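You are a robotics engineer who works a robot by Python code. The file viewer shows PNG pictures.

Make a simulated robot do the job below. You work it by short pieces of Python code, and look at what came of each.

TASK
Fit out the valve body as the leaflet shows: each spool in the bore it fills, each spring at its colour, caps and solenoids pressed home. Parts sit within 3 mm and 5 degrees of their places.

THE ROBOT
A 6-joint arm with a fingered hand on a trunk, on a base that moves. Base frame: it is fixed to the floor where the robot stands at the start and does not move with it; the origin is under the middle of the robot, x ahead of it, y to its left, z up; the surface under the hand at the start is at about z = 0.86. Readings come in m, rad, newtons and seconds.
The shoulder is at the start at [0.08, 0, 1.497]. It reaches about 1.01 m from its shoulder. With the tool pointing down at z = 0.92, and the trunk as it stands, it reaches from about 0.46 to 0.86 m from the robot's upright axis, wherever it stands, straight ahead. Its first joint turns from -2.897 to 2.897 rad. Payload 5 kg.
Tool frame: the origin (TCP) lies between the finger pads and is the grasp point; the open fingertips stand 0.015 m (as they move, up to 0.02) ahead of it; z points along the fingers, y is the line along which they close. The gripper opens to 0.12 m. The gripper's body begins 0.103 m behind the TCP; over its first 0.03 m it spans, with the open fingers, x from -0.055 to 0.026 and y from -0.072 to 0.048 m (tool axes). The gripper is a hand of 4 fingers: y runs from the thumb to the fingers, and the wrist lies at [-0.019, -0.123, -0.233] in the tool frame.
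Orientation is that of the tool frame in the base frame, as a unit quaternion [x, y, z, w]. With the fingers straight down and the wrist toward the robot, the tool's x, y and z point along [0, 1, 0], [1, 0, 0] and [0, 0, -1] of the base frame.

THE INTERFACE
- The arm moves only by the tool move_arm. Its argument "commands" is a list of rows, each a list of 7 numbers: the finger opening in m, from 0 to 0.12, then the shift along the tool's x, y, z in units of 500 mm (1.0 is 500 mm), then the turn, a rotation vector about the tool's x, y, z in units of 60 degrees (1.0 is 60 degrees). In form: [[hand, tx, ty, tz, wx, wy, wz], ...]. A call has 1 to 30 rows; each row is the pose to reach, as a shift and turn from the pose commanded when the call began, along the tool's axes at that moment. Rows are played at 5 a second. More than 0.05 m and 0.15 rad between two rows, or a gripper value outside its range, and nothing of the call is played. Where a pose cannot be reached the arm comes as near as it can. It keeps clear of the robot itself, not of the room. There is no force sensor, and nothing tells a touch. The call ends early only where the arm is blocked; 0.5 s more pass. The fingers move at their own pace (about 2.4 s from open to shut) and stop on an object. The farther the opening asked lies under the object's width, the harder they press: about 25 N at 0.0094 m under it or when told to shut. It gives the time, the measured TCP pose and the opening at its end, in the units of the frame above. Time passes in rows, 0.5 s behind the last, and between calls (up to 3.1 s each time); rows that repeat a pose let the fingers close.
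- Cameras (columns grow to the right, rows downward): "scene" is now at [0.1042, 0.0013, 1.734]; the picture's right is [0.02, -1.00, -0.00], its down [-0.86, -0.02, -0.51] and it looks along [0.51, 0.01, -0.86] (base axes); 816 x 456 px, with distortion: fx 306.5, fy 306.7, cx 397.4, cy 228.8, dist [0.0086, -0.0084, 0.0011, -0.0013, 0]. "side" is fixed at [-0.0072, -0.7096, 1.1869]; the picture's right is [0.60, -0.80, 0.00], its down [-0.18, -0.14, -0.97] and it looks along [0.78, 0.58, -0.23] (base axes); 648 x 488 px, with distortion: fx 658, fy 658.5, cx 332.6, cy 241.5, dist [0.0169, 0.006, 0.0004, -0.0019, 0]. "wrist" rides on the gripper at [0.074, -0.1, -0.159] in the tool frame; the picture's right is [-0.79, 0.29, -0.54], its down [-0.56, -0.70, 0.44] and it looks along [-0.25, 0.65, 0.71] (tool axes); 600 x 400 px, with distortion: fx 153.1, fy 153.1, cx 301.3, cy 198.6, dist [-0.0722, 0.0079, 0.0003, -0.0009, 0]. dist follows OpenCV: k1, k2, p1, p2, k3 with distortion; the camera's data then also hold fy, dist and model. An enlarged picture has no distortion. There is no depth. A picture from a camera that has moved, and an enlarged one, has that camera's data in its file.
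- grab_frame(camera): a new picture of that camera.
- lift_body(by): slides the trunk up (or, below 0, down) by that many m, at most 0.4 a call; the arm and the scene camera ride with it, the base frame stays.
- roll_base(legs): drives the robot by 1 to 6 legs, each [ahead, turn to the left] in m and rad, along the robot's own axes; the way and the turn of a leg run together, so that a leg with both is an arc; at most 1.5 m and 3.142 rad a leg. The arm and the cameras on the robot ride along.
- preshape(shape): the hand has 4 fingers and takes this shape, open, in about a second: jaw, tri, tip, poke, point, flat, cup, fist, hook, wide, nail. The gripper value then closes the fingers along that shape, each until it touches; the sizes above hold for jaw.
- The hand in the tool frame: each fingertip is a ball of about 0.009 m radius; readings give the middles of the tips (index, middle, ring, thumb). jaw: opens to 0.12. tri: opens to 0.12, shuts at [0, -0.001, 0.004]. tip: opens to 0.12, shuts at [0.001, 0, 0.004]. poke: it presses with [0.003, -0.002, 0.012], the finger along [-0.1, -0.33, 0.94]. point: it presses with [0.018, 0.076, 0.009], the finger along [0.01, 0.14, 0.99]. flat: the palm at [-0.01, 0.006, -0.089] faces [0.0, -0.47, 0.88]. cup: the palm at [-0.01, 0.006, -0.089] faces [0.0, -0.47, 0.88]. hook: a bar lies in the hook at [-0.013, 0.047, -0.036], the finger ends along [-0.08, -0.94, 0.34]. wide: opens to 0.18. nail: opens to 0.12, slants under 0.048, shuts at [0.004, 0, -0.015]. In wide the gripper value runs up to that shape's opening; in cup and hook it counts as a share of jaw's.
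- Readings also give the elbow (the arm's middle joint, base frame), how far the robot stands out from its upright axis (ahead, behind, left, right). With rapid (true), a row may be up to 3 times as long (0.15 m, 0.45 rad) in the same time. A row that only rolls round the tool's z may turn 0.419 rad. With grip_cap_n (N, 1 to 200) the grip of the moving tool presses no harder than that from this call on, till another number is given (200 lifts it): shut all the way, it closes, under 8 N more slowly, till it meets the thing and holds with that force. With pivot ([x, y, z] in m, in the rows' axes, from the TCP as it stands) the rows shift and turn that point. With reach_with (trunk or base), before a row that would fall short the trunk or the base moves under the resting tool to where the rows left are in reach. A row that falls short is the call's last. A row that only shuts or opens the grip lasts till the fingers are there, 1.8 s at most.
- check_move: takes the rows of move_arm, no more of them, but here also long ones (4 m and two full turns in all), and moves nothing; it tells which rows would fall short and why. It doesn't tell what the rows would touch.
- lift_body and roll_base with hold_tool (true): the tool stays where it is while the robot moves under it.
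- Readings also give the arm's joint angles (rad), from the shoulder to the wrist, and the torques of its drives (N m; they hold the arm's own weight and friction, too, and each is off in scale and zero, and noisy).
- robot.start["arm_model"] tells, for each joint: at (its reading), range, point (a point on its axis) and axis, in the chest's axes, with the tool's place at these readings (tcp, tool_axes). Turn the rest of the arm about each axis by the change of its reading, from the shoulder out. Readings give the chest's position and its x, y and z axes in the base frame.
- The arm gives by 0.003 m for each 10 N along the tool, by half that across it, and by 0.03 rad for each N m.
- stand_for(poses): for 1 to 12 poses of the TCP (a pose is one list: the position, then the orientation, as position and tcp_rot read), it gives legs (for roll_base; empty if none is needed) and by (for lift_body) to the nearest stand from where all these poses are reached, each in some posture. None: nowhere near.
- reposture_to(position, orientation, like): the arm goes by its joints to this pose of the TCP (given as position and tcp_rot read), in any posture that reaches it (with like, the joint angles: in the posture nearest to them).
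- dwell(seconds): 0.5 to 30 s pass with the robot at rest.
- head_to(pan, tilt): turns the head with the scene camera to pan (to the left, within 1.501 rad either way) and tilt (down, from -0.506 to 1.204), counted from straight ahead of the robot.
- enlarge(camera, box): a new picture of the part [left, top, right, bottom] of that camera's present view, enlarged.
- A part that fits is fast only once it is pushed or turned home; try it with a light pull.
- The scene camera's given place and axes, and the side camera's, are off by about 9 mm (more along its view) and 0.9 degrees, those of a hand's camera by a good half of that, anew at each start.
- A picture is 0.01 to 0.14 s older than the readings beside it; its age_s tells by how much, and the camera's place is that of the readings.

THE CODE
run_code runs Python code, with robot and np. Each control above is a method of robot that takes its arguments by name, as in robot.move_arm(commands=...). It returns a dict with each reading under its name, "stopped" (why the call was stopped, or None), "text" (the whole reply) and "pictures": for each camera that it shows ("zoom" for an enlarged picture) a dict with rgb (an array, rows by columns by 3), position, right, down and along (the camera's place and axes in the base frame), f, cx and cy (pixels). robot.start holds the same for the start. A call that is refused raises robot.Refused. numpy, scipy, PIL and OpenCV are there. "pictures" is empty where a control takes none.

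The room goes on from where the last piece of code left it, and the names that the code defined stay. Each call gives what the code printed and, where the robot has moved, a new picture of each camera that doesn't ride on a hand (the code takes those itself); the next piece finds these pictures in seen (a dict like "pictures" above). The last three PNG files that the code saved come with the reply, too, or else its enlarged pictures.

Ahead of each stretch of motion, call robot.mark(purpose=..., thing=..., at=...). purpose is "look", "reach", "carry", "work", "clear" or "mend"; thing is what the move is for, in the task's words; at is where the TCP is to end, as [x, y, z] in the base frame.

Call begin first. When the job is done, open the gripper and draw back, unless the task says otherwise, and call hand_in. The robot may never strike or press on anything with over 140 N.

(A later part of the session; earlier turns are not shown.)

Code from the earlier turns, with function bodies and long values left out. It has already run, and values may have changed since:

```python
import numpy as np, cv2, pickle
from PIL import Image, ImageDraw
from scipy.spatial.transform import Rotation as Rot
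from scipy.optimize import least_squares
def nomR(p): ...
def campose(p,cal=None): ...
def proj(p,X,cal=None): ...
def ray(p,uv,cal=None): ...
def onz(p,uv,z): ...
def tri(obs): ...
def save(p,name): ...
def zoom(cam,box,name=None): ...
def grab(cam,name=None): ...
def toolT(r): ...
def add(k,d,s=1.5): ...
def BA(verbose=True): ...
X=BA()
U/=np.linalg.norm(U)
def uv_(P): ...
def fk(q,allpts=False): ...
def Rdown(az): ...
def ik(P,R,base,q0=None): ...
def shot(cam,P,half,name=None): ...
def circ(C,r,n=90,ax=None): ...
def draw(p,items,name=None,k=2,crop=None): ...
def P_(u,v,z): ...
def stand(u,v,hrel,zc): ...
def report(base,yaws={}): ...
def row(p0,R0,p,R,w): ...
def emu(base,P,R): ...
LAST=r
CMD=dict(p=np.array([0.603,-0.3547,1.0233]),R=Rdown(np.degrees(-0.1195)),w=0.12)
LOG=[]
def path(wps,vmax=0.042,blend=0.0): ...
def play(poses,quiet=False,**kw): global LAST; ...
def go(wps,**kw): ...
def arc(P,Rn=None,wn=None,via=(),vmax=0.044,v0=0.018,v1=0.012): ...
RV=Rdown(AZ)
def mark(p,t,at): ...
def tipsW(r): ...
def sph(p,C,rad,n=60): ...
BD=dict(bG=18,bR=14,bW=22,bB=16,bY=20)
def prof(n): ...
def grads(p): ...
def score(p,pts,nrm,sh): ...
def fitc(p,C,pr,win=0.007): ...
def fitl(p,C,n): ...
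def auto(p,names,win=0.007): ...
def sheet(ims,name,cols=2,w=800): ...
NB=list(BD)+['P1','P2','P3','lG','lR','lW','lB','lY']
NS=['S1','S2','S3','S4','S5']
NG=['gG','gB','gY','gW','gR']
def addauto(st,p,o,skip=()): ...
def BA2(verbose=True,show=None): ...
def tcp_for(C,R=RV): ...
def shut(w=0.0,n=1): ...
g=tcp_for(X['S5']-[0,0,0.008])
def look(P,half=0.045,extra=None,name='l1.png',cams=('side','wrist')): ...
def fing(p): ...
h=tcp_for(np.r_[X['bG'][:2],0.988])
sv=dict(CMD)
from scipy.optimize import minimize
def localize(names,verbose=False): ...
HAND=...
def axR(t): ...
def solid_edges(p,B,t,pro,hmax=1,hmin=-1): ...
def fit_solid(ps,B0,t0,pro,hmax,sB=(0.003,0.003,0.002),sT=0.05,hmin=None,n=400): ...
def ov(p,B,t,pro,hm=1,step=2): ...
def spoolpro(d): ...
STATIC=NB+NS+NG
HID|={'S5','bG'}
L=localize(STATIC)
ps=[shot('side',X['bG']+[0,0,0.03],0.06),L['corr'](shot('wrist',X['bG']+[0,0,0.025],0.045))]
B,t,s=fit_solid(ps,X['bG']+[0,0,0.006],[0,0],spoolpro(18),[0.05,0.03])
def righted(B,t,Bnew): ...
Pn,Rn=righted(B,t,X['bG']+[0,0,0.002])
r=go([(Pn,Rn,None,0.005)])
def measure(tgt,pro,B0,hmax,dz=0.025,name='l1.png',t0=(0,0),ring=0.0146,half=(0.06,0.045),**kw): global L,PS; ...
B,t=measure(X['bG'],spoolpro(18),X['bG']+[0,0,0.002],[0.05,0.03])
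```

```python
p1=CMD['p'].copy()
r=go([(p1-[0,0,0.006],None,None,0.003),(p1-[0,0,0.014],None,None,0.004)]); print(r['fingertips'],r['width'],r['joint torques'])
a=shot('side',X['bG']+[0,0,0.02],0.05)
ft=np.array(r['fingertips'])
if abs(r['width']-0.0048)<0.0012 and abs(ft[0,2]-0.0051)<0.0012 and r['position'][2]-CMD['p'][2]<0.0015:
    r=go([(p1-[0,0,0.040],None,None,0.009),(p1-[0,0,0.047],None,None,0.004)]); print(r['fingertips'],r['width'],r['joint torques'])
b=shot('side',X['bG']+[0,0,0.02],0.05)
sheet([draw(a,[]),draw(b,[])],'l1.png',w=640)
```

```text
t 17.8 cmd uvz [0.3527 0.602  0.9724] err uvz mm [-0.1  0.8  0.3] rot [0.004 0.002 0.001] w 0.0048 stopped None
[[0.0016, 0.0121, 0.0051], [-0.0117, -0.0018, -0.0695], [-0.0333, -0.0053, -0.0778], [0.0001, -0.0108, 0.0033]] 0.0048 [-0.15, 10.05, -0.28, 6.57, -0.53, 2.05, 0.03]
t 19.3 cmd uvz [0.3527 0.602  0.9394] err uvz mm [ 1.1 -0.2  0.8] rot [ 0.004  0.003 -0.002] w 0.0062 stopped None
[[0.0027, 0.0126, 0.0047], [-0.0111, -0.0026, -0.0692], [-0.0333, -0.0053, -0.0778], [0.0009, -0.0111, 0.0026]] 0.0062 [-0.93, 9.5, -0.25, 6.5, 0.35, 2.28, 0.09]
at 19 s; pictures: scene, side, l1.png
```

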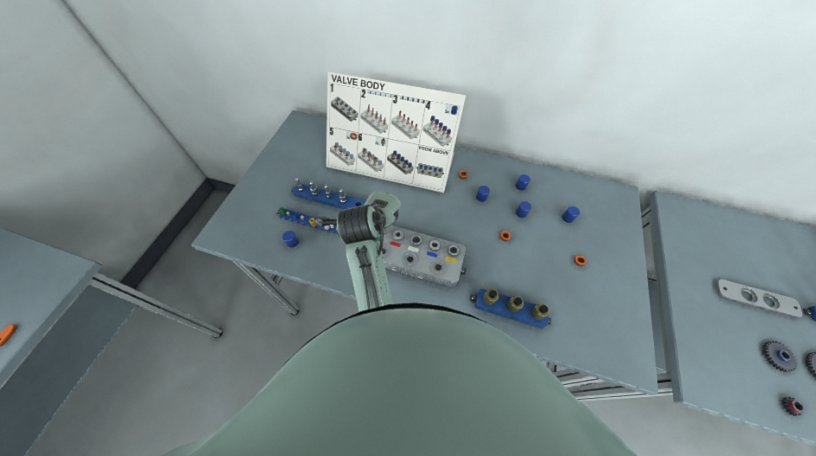

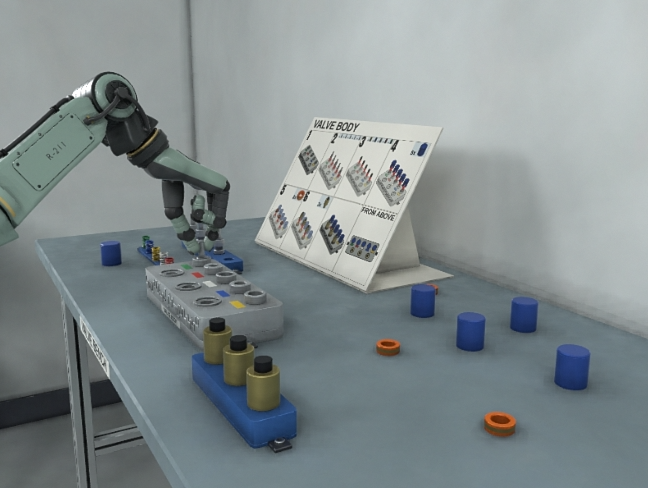

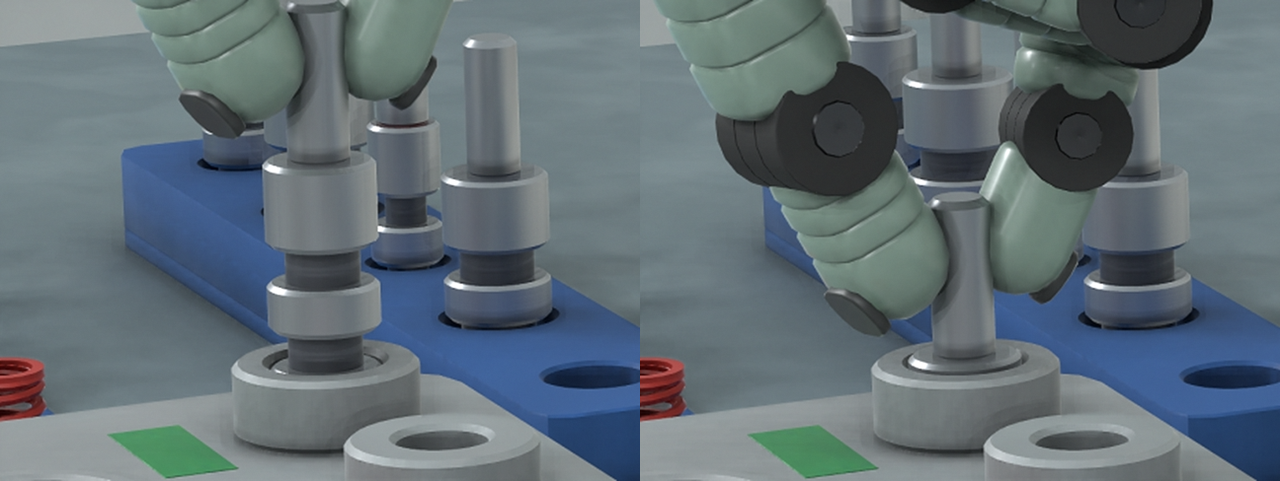

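```python
RS=Rot.from_rotvec(U*np.radians(3.4)).as_matrix()@RV
if np.linalg.norm(Rot.from_matrix(RS@CMD['R'].T).as_rotvec())>0.03: RS=Rot.from_rotvec(-U*np.radians(3.4)).as_matrix()@RV
print(Rot.from_matrix(RS@CMD['R'].T).as_rotvec())
PIN=np.array([0.0015,0.0012,0.004]); OFF=np.zeros(3)
def chain(*fs):
    sv=dict(CMD); out=[]
    for f in fs:
        out+=f(); CMD.update(p=out[-1][0],R=out[-1][1],w=out[-1][2])
    CMD.update(sv); return out
def release_to(h,Rn,wn,wrel,zt,thing,nxt,at):
    mark('clear',thing,CMD['p']+[0,0,0.03])
    p=CMD['p'].copy()
    play(chain(lambda:shut(wrel),lambda:path([(p+[0,0,0.012],None,None,0.012)]),lambda:arc(h,Rn,wn,via=[np.r_[p[:2],zt],np.r_[h[:2],zt]] if zt>h[2]+0.004 else [np.r_[p[:2],zt]])))
mark('clear','spool',CMD['p']+[0,0,0.02])
r=play(shut(0.024))
a=shot('side',X['bG']+[0,0,0.02],0.05)
h=tcp_for(X['S4']+[0,0,0.018],RS); mark('reach','spool',h-[0,0,0.026])
p=CMD['p'].copy()
r=play(arc(h,RS,0.028,via=[np.r_[p[:2],0.98],np.r_[h[:2],0.98]],v0=0.01))
L=localize(STATIC)
b=shot('side',X['bG']+[0,0,0.015],0.035)
B,t,s=fit_solid([b,L['corr'](shot('wrist',X['bG']+[0,0,0.015],0.04))],X['bG']-[0,0,0.044],[0,0],spoolpro(18),[1,1],hmin=[0.046,0.046],sT=0.01); print(uv_(B-X['bG'])*1000,t)
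sheet([draw(a,[]),draw(b,[ov(b,B,t,spoolpro(18))])],'l1.png',w=640)
```

```text
[0.0013 0.0002 0.    ]
t 21.0 cmd uvz [0.3527 0.602  0.9394] err uvz mm [ 1.5 -0.2  0.8] rot [0.003 0.004 0.001] w 0.0241 stopped None
t 23.0 cmd uvz [0.509  0.6885 0.9555] err uvz mm [-1.1  0.4 -0.5] rot [ 0.004 -0.     0.001] w 0.0273 stopped None
loc {'bR': 0.3, 'bW': 0.4, 'bB': 0.6, 'bY': 0.9, 'lG': 1.1, 'lR': 0.5, 'lW': 0.1, 'S1': 0.0, 'S2': 0.6, 'S3': 0.3, 'gG': 0.2, 'gB': 0.2, 'gY': 0.8, 'gW': 0.9, 'gR': 1.0} corr [-0.5 -1.3 -0.7  1.4 -0.4  0.7] true-cmd uvz mm [-2.5  0.5 -1.2]
[  0.5084   0.3878 -44.0632] [-0.0055 -0.006 ]
at 23 s; pictures: scene, side, l1.png
```

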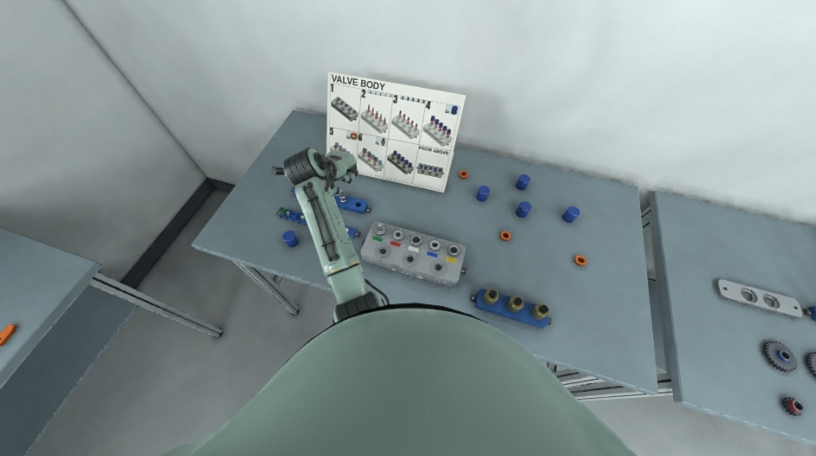

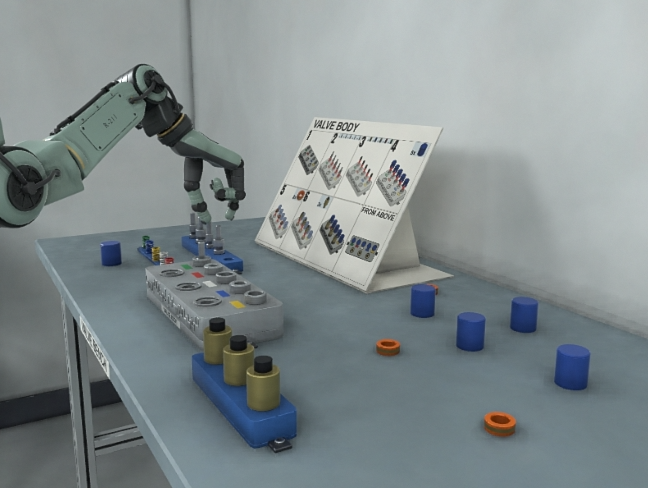

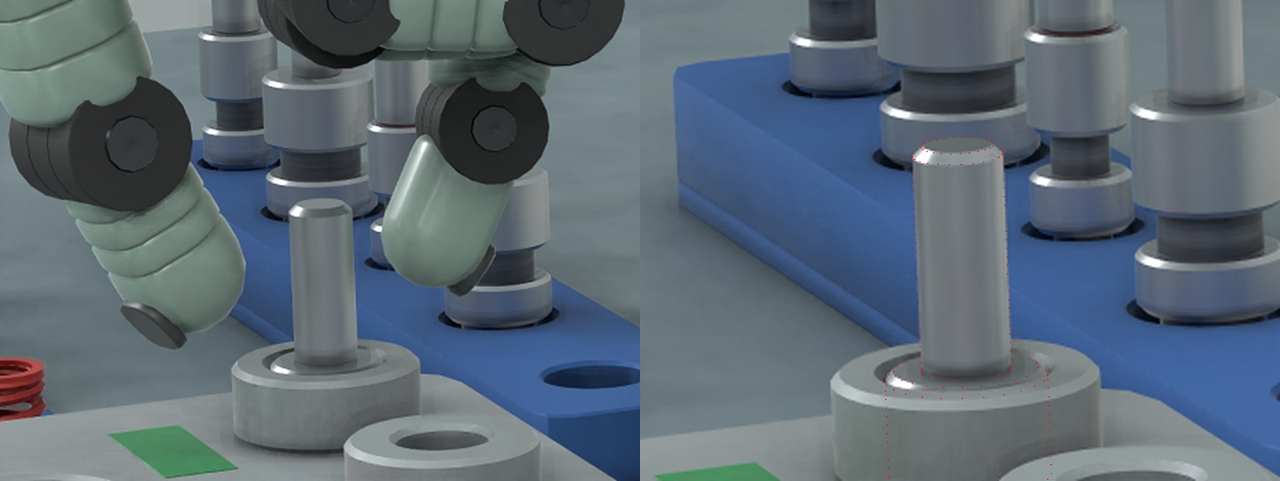

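```python
def grasp_at(C,R,w1,cap,thing):
    global OFF
    OFF=L['true']-CMD['p']; g=tcp_for(C,R); mark('reach',thing,g)
    mid=np.r_[g[:2],(g[2]+CMD['p'][2])/2]
    r=play(path([(mid,R,None,0.015),(g,R,w1,0.008)])+[(g,R,0.0)],grip_cap_n=cap); print(r['fingertips'][0],r['fingertips'][3],r['width'])
    return g
def carry(h,R,zt,thing,at,up=0.02,via=()):
    g=CMD['p'].copy(); mark('carry',thing,at)
    r=play(chain(lambda:path([(g+[0,0,0.008],None,None,0.008),(g+[0,0,up],None,None,0.012)]),lambda:arc(h,R,via=[np.r_[g[:2],zt]]+list(via)+[np.r_[h[:2],zt]])))
    print(r['fingertips'][0],r['fingertips'][3],r['width'])
HID|={'S4'}
g=grasp_at(X['S4']-[0,0,0.008],RS,0.025,12,'spool')
a,b=look(X['S4']-[0,0,0.015],name='l2.png')
assert 0.003<LAST['width']<0.011
OFF=np.zeros(3); h=tcp_for(X['bY']+[0,0,0.062+0.005],RS)
carry(h,RS,1.018,'spool',h-[0,0,0.049],via=[P_(0.27,0.66,1.018)])
HID|={'bY'}
B,t=measure(X['bY'],spoolpro(20),X['bY']+[0,0,0.005],[0.05,0.03])
```

```text
t 25.4 cmd uvz [0.5115 0.688  0.9307] err uvz mm [-1.6  1.7 -0.8] rot [0.003 0.001 0.001] w 0.0068 stopped None
[0.0028, 0.0114, 0.0052] [0.0002, -0.012, 0.0027] 0.0068
t 28.9 cmd uvz [0.1368 0.6027 0.9888] err uvz mm [ 0.7 -1.2  1. ] rot [0.002 0.003 0.001] w 0.0058 stopped None
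[0.002, 0.0097, 0.0044] [-0.0004, -0.0107, 0.0037] 0.0058
loc {'bR': 0.2, 'bW': 0.6, 'bB': 0.9, 'P1': 0.7, 'P2': 0.4, 'P3': 0.4, 'lG': 0.3, 'lR': 0.5, 'lW': 0.1, 'lB': 0.4, 'lY': 0.5, 'S3': 0.2, 'gR': 0.2} corr [ 0.7  0.8 -0.2 -0.1  0.4  2. ] true-cmd uvz mm [ 1.7 -0.9  0.8]
foot-target uvz mm [-1.  -1.   4.7] lean uv deg [-1.   0.2] 0.549
at 29 s; pictures: scene, side, l2.png, l1.png
```

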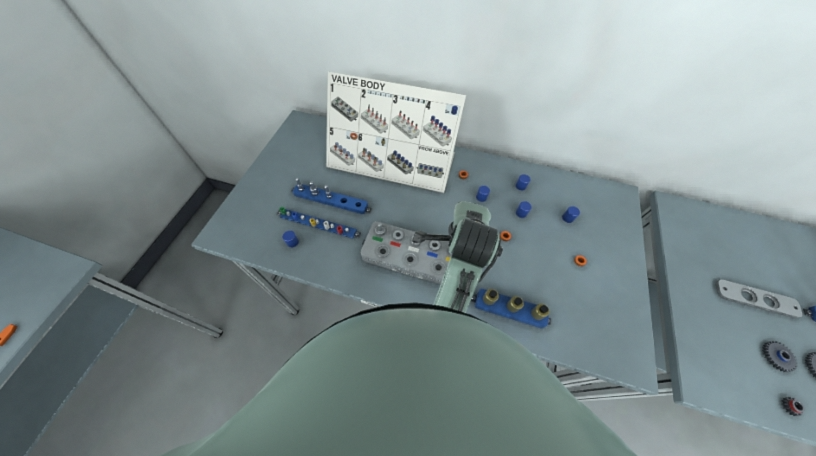

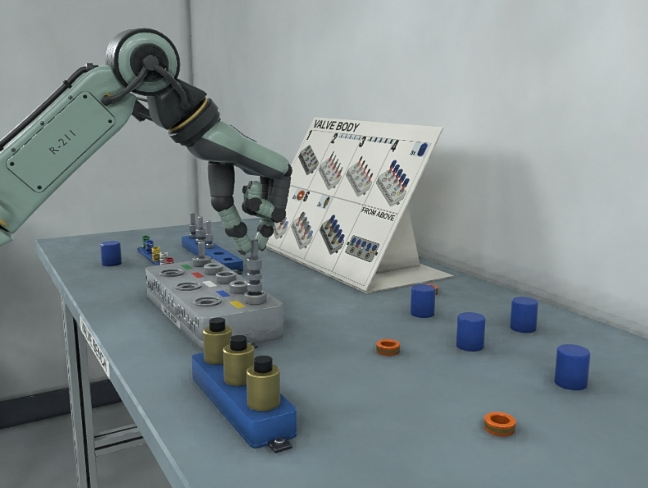

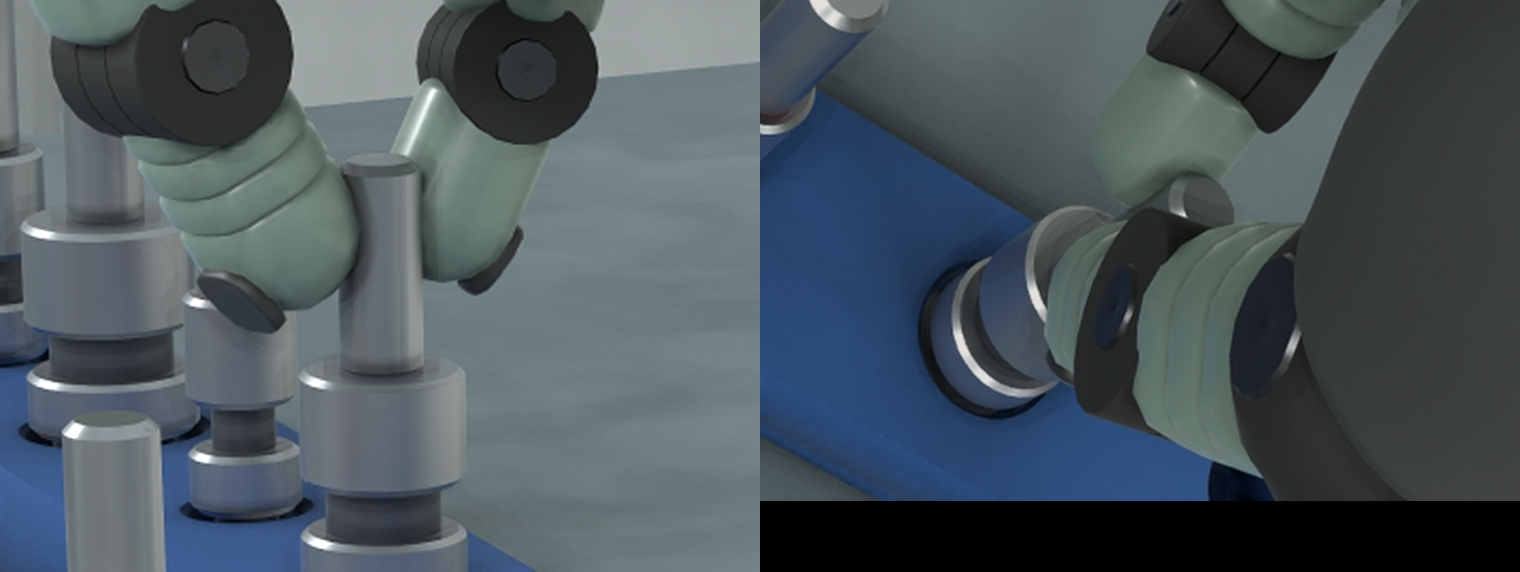

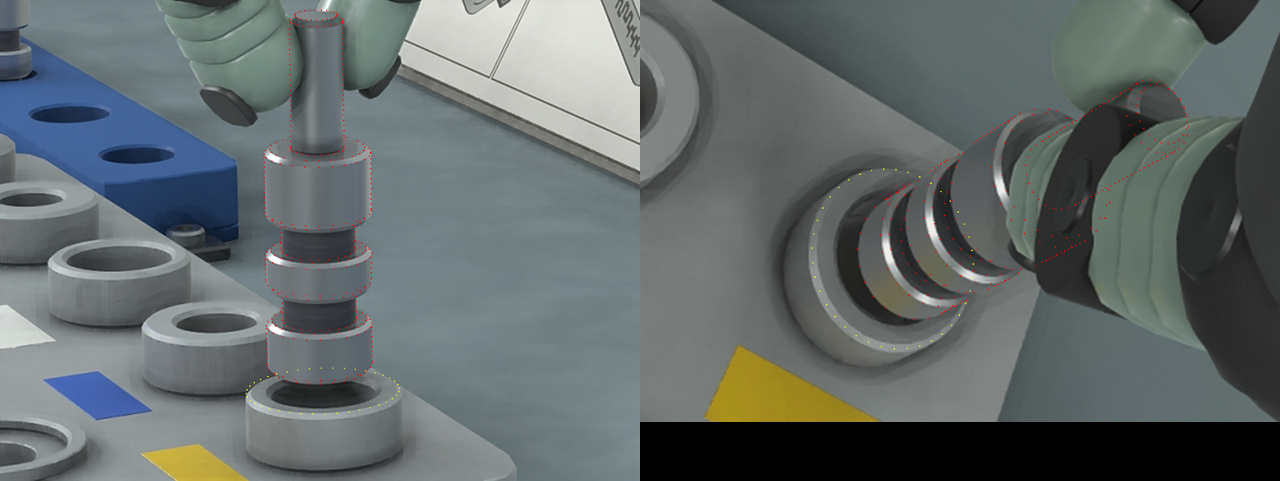

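```python
def intool(p,uv,ztool,r):
    """point on the wrist ray at tool height ztool, in the tool frame (no reading noise)"""
    pm,Rm=toolT(r); o,d=ray(p,uv); o=Rm.T@(o-pm); d=Rm.T@d; return o+d*(ztool-o[2])/d[2]
print('stem top in tool at grasp',intool(b,((1201-760)*600/760,203*600/760),-0.004,dict(position=LOG[-2][2],tcp_rot=LOG[-2][3]))*1000)
def insert_spool(n,B,t):
    Pn,Rn=righted(B,t,X[n]+[0,0,0.0025]); w0=LAST['width']; f0=np.array(LAST['fingertips'])
    r=go([(Pn,Rn,None,0.005),(Pn-[0,0,0.005],None,None,0.0025),(Pn-[0,0,0.013],None,None,0.004)]); ft=np.array(r['fingertips']); print(ft[0],ft[3])
    if abs(r['width']-w0)<0.002 and np.abs(ft-f0)[[0,3],2].max()<0.0015 and r['position'][2]-CMD['p'][2]<0.003:
        r=go([(Pn-[0,0,0.040],None,None,0.009),(Pn-[0,0,0.0455],None,None,0.006)]); print(r['fingertips'][0],r['fingertips'][3],r['width']); ok=True
    else: ok=False
    a=shot('side',X[n]+[0,0,0.02],0.05,'l2.png'); return ok
insert_spool('bY',B,t)
```

```text
stem top in tool at grasp [ 1.5988  0.3337 -4.    ]
t 30.2 cmd uvz [0.139  0.6034 0.9736] err uvz mm [ 0.3 -1.5 -0.2] rot [-0.001  0.002  0.003] w 0.0058 stopped None
[0.002  0.0097 0.0044] [-0.0004 -0.0107  0.0037]
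t 31.4 cmd uvz [0.139  0.6034 0.9411] err uvz mm [-0.3  1.3  0.5] rot [-0.001  0.002  0.003] w 0.0058 stopped None
[0.002, 0.0097, 0.0044] [0.0008, -0.0112, 0.003] 0.0058
at 31 s; pictures: scene, side, l2.png
```

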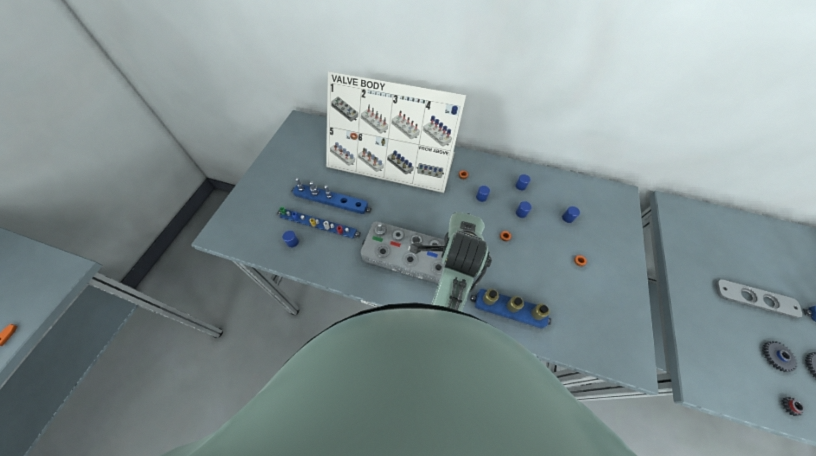

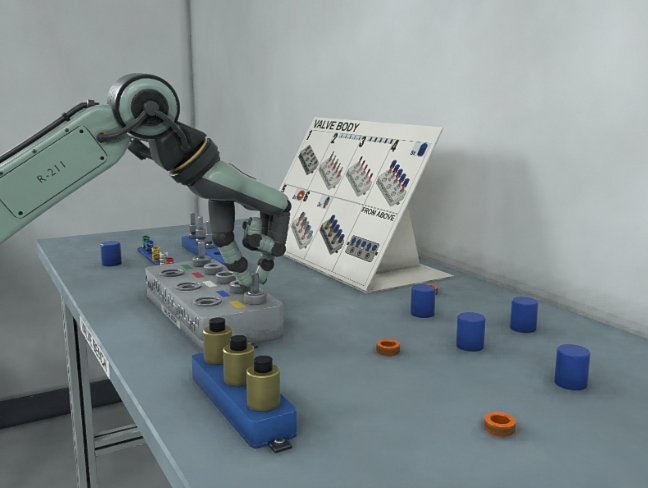

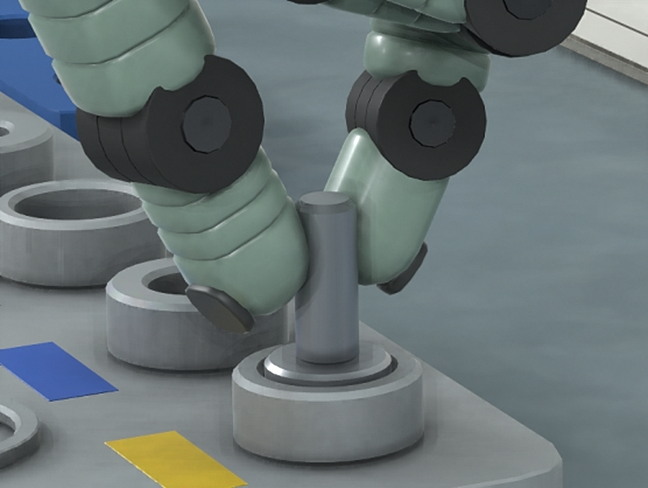

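```python
PIN=np.array([0.0023,0.001,0.004])
def leave(thing,wrel,h,Rn,wn,zt,nxt,at,via=()):
    mark('clear',thing,CMD['p']+[0,0,0.02]); play(shut(wrel),quiet=True)
    mark('reach',nxt,at); p=CMD['p'].copy()
    return play(arc(h,Rn,wn,via=[np.r_[p[:2],zt]]+list(via)+[np.r_[h[:2],zt]],v0=0.01))
def next_spool(S,bn,via=()):
    global OFF,L,B,t
    OFF=uvz(-0.0015,0.0005,-0.0007); h=tcp_for(X[S]+[0,0,0.018],RS)
    leave('spool',0.024,h,RS,0.028,0.982,'spool',h-[0,0,0.026])
    L=localize(STATIC); HID.add(S)
    g=grasp_at(X[S]-[0,0,0.008],RS,0.025,12,'spool')
    a,b=look(X[S]-[0,0,0.015],name='l2.png')
    assert 0.003<LAST['width']<0.011
    OFF=uvz(0.0003,-0.0008,0); h=tcp_for(X[bn]+[0,0,0.062+0.005],RS)
    carry(h,RS,1.02,'spool',h-[0,0,0.049],via=via)
    HID.add(bn)
    B,t=measure(X[bn],spoolpro(BD[bn]),X[bn]+[0,0,0.005],[0.05,0.03])
uvz=P_
next_spool('S3','bR',via=[P_(0.38,0.66,1.02)])
```

```text
t 36.4 cmd uvz [0.5596 0.688  0.9563] err uvz mm [-0.  -0.6  0.2] rot [-0.003 -0.003  0.001] w 0.027 stopped None
loc {'bR': 0.4, 'bW': 0.6, 'bB': 0.7, 'lG': 1.0, 'lR': 0.4, 'S1': 0.1, 'S2': 0.6, 'gG': 0.2, 'gB': 0.7, 'gY': 0.5, 'gW': 0.4, 'gR': 0.7} corr [ 0.2  0.1 -1.6  0.5 -0.2  0.1] true-cmd uvz mm [ 0.2 -0.4 -1.4]
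t 39.0 cmd uvz [0.5579 0.6889 0.931 ] err uvz mm [1.3 0.3 0.9] rot [-0.003 -0.     0.001] w 0.0072 stopped None
[0.002, 0.0111, 0.0043] [0.0006, -0.0117, 0.0027] 0.0072
t 42.0 cmd uvz [0.2973 0.6032 0.9888] err uvz mm [ 0.7  0.4 -0.5] rot [-0.    -0.001  0.001] w 0.006 stopped None
[0.002, 0.0111, 0.0043] [0.0006, -0.0117, 0.0027] 0.006
loc {'P1': 1.1, 'P2': 0.7, 'P3': 0.1, 'lG': 0.4, 'lR': 0.4, 'lW': 0.6, 'lB': 0.2, 'lY': 0.3, 'S1': 0.7, 'S2': 0.1, 'gB': 1.1, 'gY': 1.2, 'gW': 1.3, 'gR': 0.5} corr [-1.2  0.5  0.2  0.8  0.4  0.2] true-cmd uvz mm [ 0.8 -0.9 -0.3]
foot-target uvz mm [ 1.9 -0.2  3.4] lean uv deg [0.1 0.1] 0.556
at 42 s; pictures: scene, side, l2.png, l1.png
```

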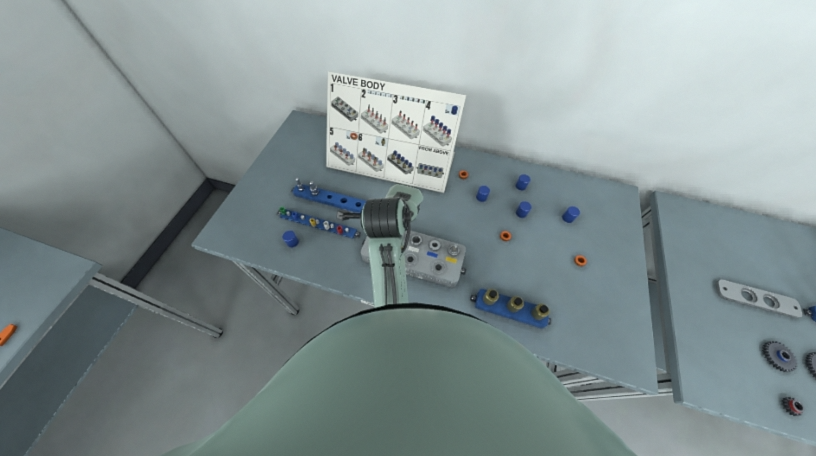

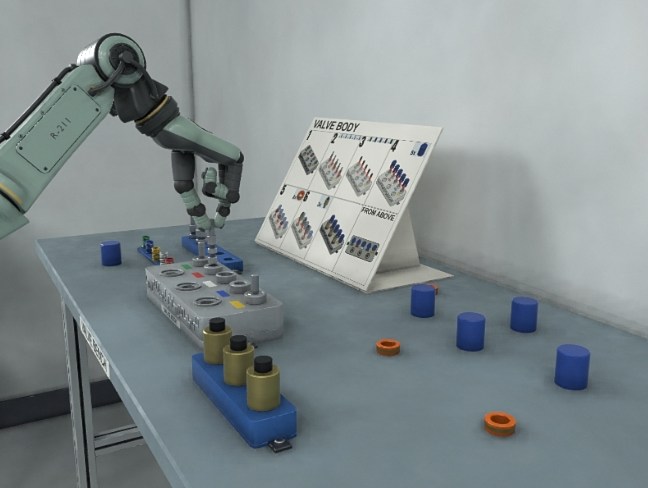

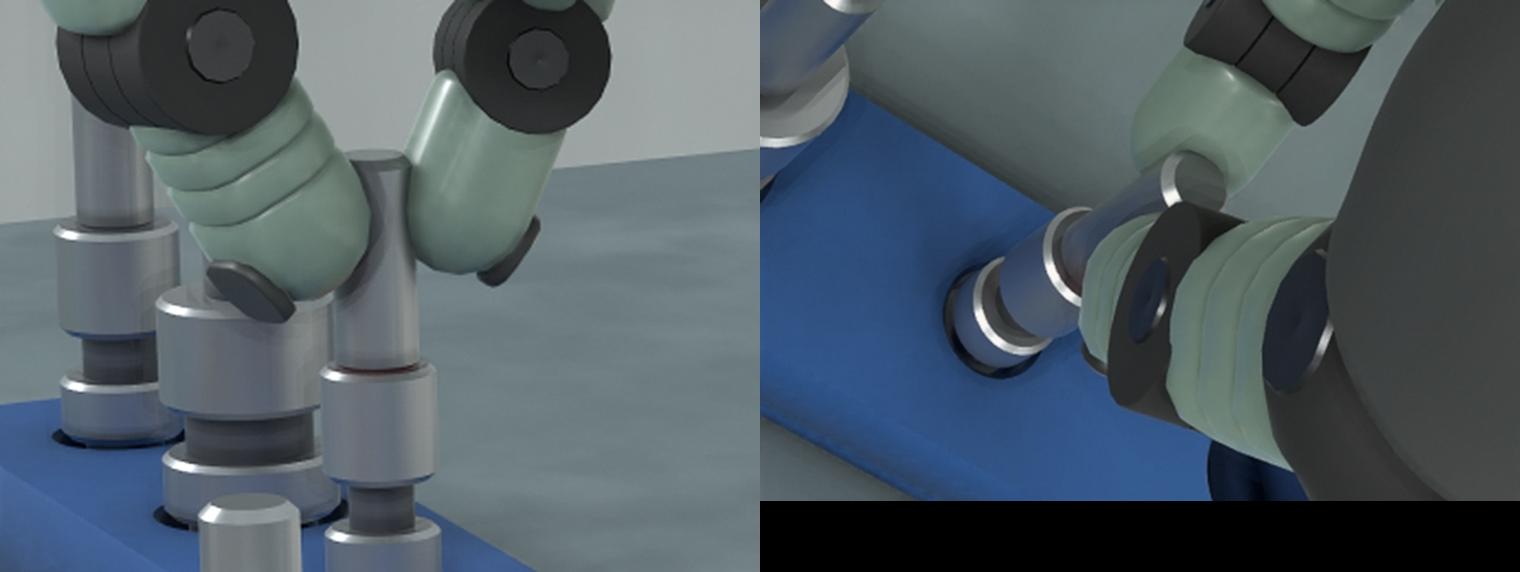

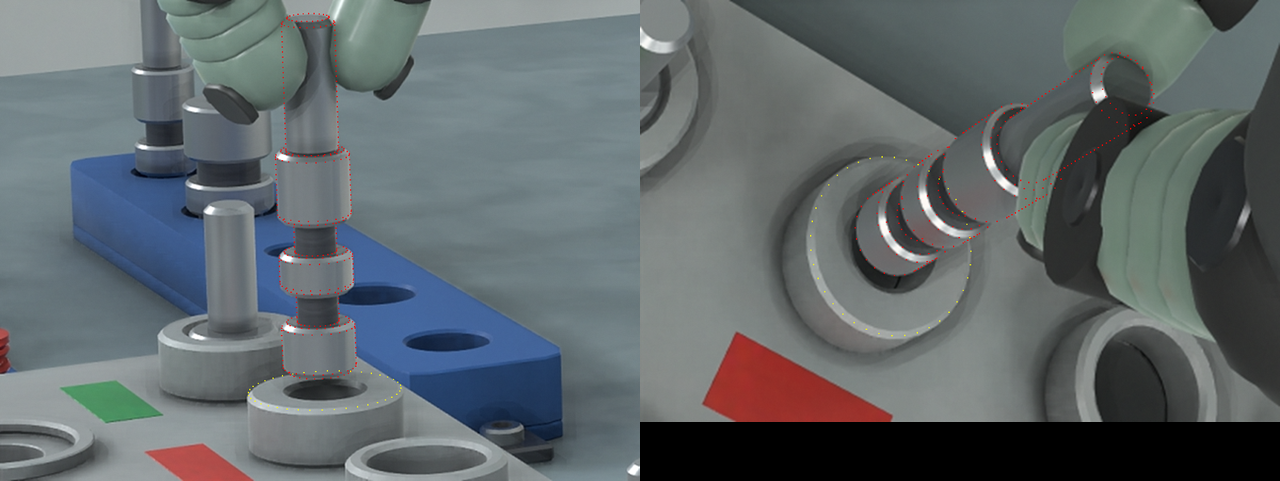

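```python
PIN=np.array([0.002,0.001,0.004])
ok=insert_spool('bR',B,t)
import shutil; shutil.copy('l2.png','l3.png')
if ok: next_spool('S2','bW',via=[P_(0.33,0.66,1.02)])
```

```text
t 43.5 cmd uvz [0.2953 0.6032 0.9748] err uvz mm [1.2 0.2 0.2] rot [ 0.001 -0.003 -0.002] w 0.006 stopped None
[0.002  0.0111 0.0043] [ 0.0006 -0.0117  0.0027]
t 44.7 cmd uvz [0.2953 0.6032 0.9423] err uvz mm [0.3 0.  0.5] rot [ 0.002 -0.005 -0.002] w 0.006 stopped None
[0.002, 0.0111, 0.0043] [0.0006, -0.0117, 0.0027] 0.006
t 48.9 cmd uvz [0.6099 0.6877 0.9562] err uvz mm [ 0.2 -1.4  0.7] rot [-0.001 -0.004 -0.002] w 0.0293 stopped None
loc {'bW': 0.3, 'bB': 0.6, 'lG': 0.7, 'lR': 0.5, 'S1': 0.1, 'gG': 0.6, 'gB': 0.5, 'gY': 1.3, 'gW': 0.3, 'gR': 0.7} corr [ 0.8 -1.1  0.2  0.4 -0.   0.9] true-cmd uvz mm [-0.5 -0.2  0.9]
t 51.7 cmd uvz [0.6088 0.6885 0.9287] err uvz mm [-0.4  0.3  0.8] rot [-0.001 -0.004 -0.002] w 0.0085 stopped None
[0.0022, 0.0097, 0.0053] [-0.0001, -0.012, 0.0029] 0.0085
t 55.1 cmd uvz [0.2438 0.6033 0.9888] err uvz mm [ 1.  -1.2 -0.8] rot [ 0.002  0.    -0.001] w 0.0083 stopped None
[0.0022, 0.0097, 0.0053] [-0.0001, -0.012, 0.0029] 0.0083
loc {'P1': 0.9, 'P2': 0.6, 'P3': 0.6, 'lG': 0.4, 'lR': 1.1, 'lW': 0.9, 'lY': 0.1, 'S1': 0.2, 'gY': 0.8, 'gW': 0.5, 'gR': 0.5} corr [-1.1 -0.3 -0.   1.3 -0.1  1. ] true-cmd uvz mm [ 0.2 -2.1 -0.8]
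foot-target uvz mm [ 1.4 -1.2  4.7] lean uv deg [0.7 1.3] 0.567
at 55 s; pictures: scene, side, l3.png, l2.png, l1.png
```

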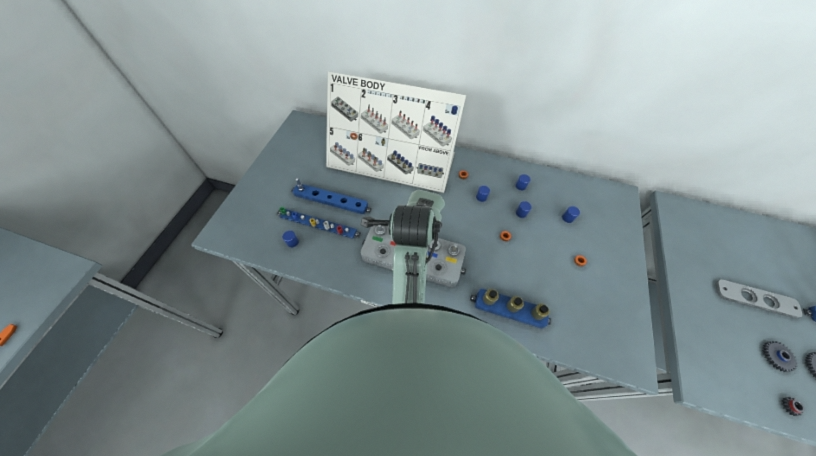

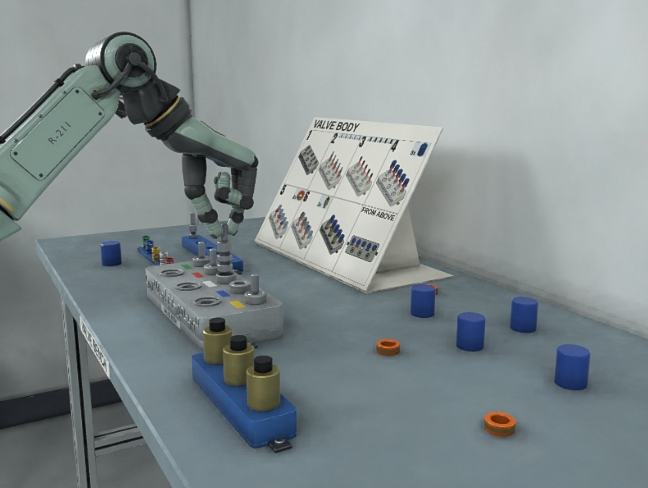

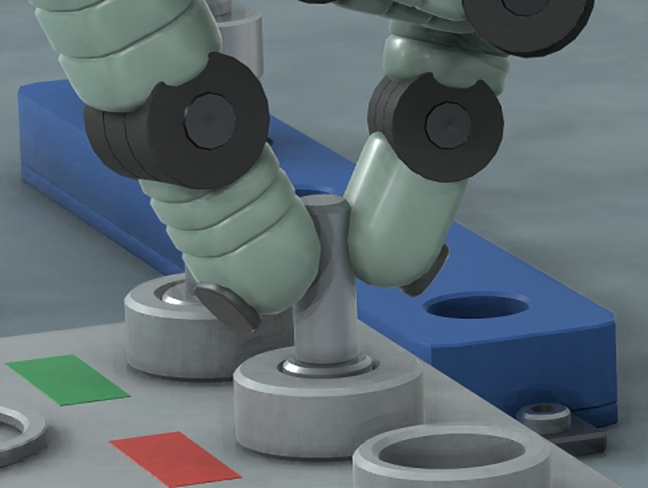

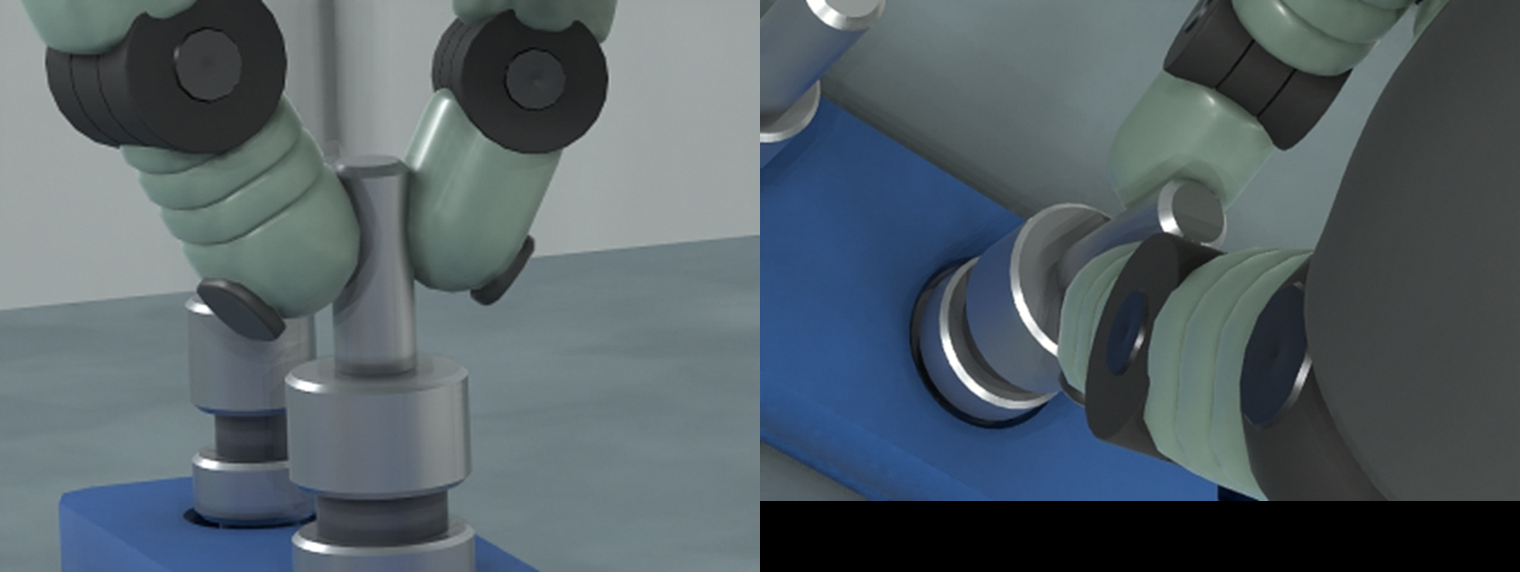

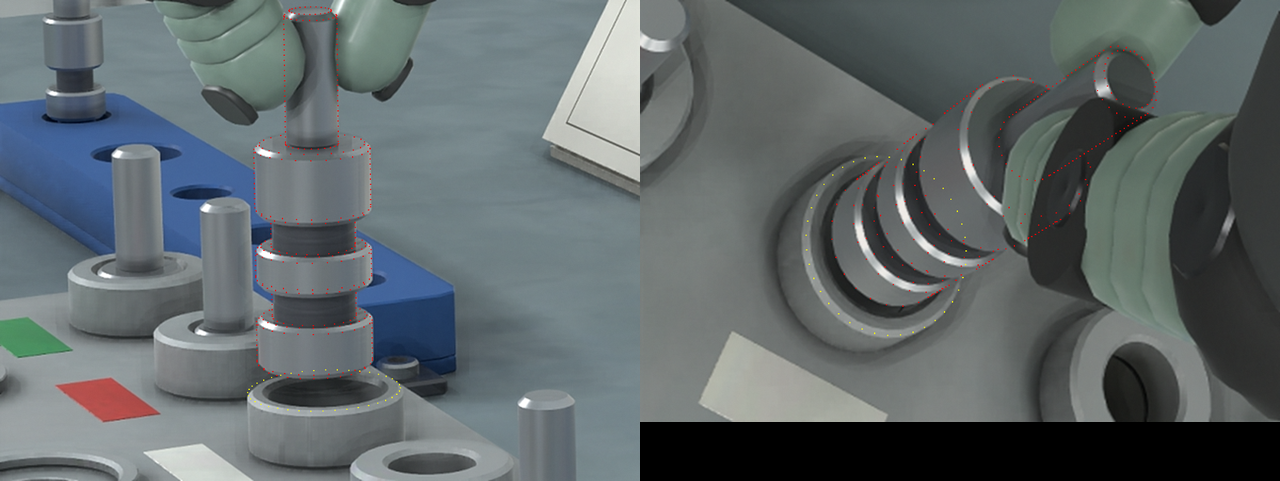

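```python
ok=insert_spool('bW',B,t)
shutil.copy('l2.png','l3.png')
if ok: next_spool('S1','bB',via=[P_(0.28,0.66,1.02)])
sheet([Image.open('l3.png'),Image.open('l2.png')],'l3.png',w=600); import os; os.remove('l2.png')
```

```text
t 56.3 cmd uvz [0.2416 0.603  0.9735] err uvz mm [ 1.1  0.5 -0.9] rot [-0.    -0.007 -0.001] w 0.0083 stopped None
[0.0022 0.0097 0.0053] [-0.0001 -0.012   0.0029]
t 57.4 cmd uvz [0.2416 0.603  0.941 ] err uvz mm [1.5 0.3 0.2] rot [-0.    -0.007 -0.001] w 0.0082 stopped None
[0.0022, 0.0097, 0.0053] [0.0005, -0.0122, 0.0029] 0.0082
t 62.6 cmd uvz [0.6596 0.6876 0.9562] err uvz mm [1.6 0.3 1.3] rot [-0.003 -0.     0.001] w 0.0275 stopped None
loc {'bB': 0.3, 'gG': 1.8, 'gB': 0.8, 'gY': 1.0, 'gW': 0.4, 'gR': 0.8} corr [-1.4 -0.5 -0.7  0.5 -0.4  0.8] true-cmd uvz mm [ 0.6 -0.7  0.5]
t 65.1 cmd uvz [0.6576 0.6888 0.929 ] err uvz mm [-0.1 -0.9 -0.1] rot [-0.003 -0.     0.001] w 0.0071 stopped None
[0.0013, 0.0121, 0.0047] [0.0004, -0.0107, 0.0033] 0.0071
t 69.0 cmd uvz [0.1899 0.6035 0.9888] err uvz mm [ 0.3 -0.7  1.8] rot [ 0.002  0.003 -0.004] w 0.0071 stopped None
[0.0013, 0.0121, 0.0047] [0.0004, -0.0107, 0.0033] 0.0071
loc {'P1': 0.9, 'P2': 0.9, 'P3': 0.4, 'lG': 0.5, 'lR': 0.7, 'lW': 0.6, 'lB': 0.2, 'gW': 0.5, 'gR': 0.1} corr [-0.   0.2  0.6  1.1 -0.3  0.4] true-cmd uvz mm [ 0.5 -0.8  2.4]
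foot-target uvz mm [ 1.9 -1.3  6.6] lean uv deg [0.5 1.6] 0.548
at 69 s; pictures: scene, side, l1.png, l3.png
```

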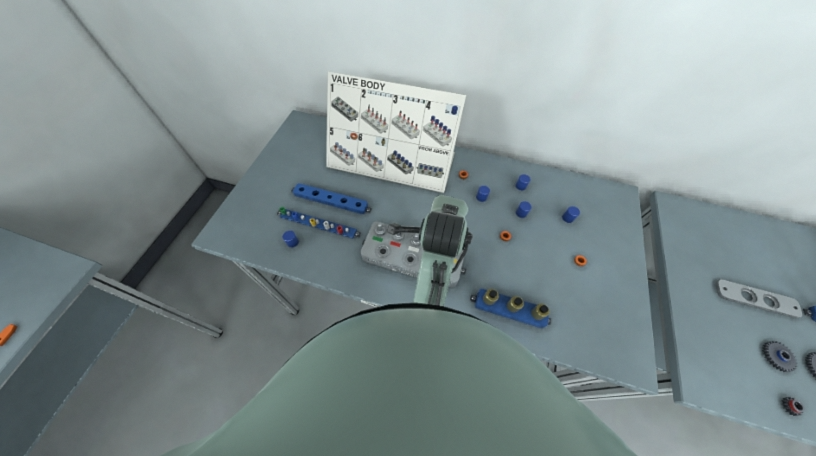

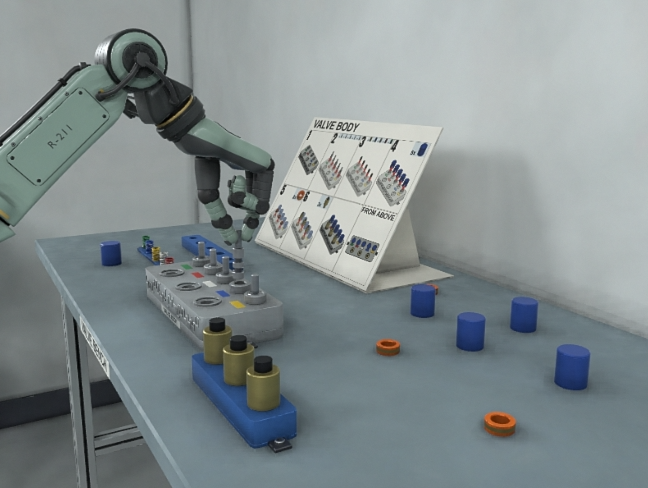

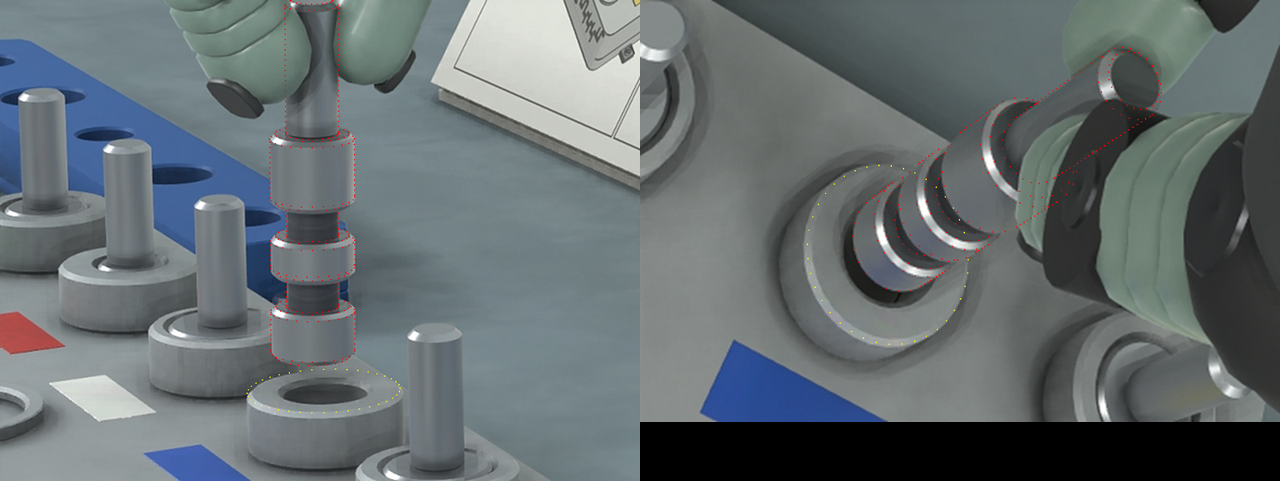

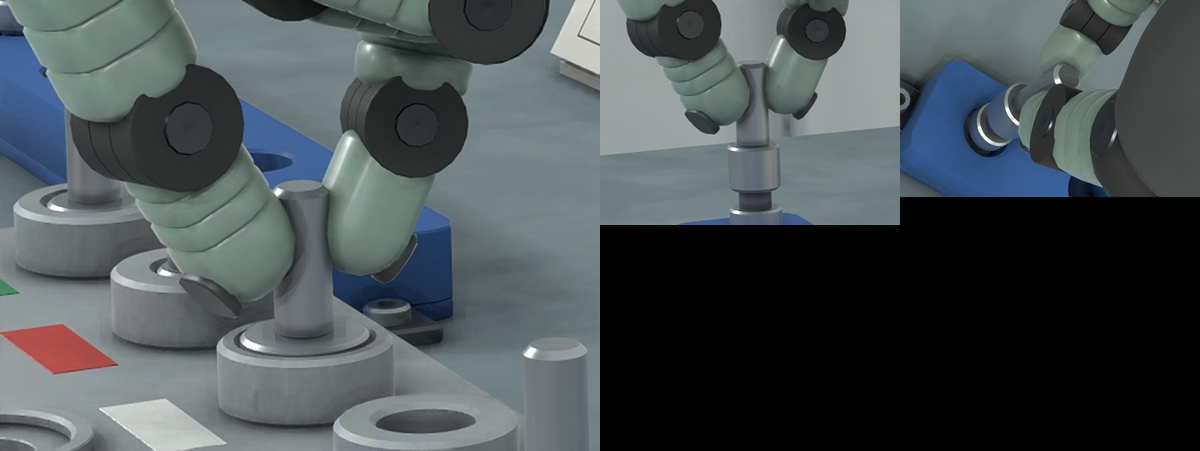

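```python
ok=insert_spool('bB',B,t)
assert ok
OFF=uvz(-0.0005,0,0); h=tcp_for(X['gR']+[0,0,0.016],RS)
leave('spool',0.024,h,RS,0.03,0.98,'spring',h-[0,0,0.023])
for c in 'GRWBY':
    X['S'+c]=X['b'+c]+[0,0,0.026]; HID.add('b'+c)
STATIC=NB+NG+['S'+c for c in 'GRWBY']
L=localize(STATIC)
a=shot('side',X['bW']+[0,0,0.01],0.075); b=L['corr'](shot('wrist',X['gR'],0.05)); c=shot('side',X['gR']+[0,0,0.005],0.045)
sheet([draw(a,[(circ(X['S'+c],0.004,20),'red') for c in 'GRWBY']),draw(b,[(circ(X['gR'],0.008,30),'yellow')]),draw(c,[])],'l2.png',cols=3,w=600)
```

```text
t 70.3 cmd uvz [0.1874 0.603  0.9717] err uvz mm [ 0.  -0.3  0.5] rot [ 0.005  0.002 -0.003] w 0.0064 stopped None
[0.0018 0.011  0.0047] [ 0.0005 -0.0115  0.0038]
t 71.4 cmd uvz [0.1874 0.603  0.9392] err uvz mm [1.4 0.2 0.2] rot [ 0.005  0.002 -0.003] w 0.0064 stopped None
[0.0026, 0.0122, 0.0047] [0.0007, -0.0108, 0.0034] 0.0064
t 75.6 cmd uvz [0.478  0.5846 0.9096] err uvz mm [ 1.8 -0.5  0.2] rot [-0.    -0.001  0.001] w 0.0287 stopped None
loc {'P1': 0.4, 'P2': 1.0, 'P3': 1.2, 'lG': 0.7, 'lR': 0.5, 'lW': 0.6, 'lB': 0.4, 'lY': 0.3, 'gG': 0.3, 'gB': 0.4, 'gY': 0.5, 'gW': 0.5} corr [-0.1 -0.9 -0.3  0.5 -0.9  1.8] true-cmd uvz mm [ 0.9 -0.2 -0.1]
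at 76 s; pictures: scene, side, l2.png
```

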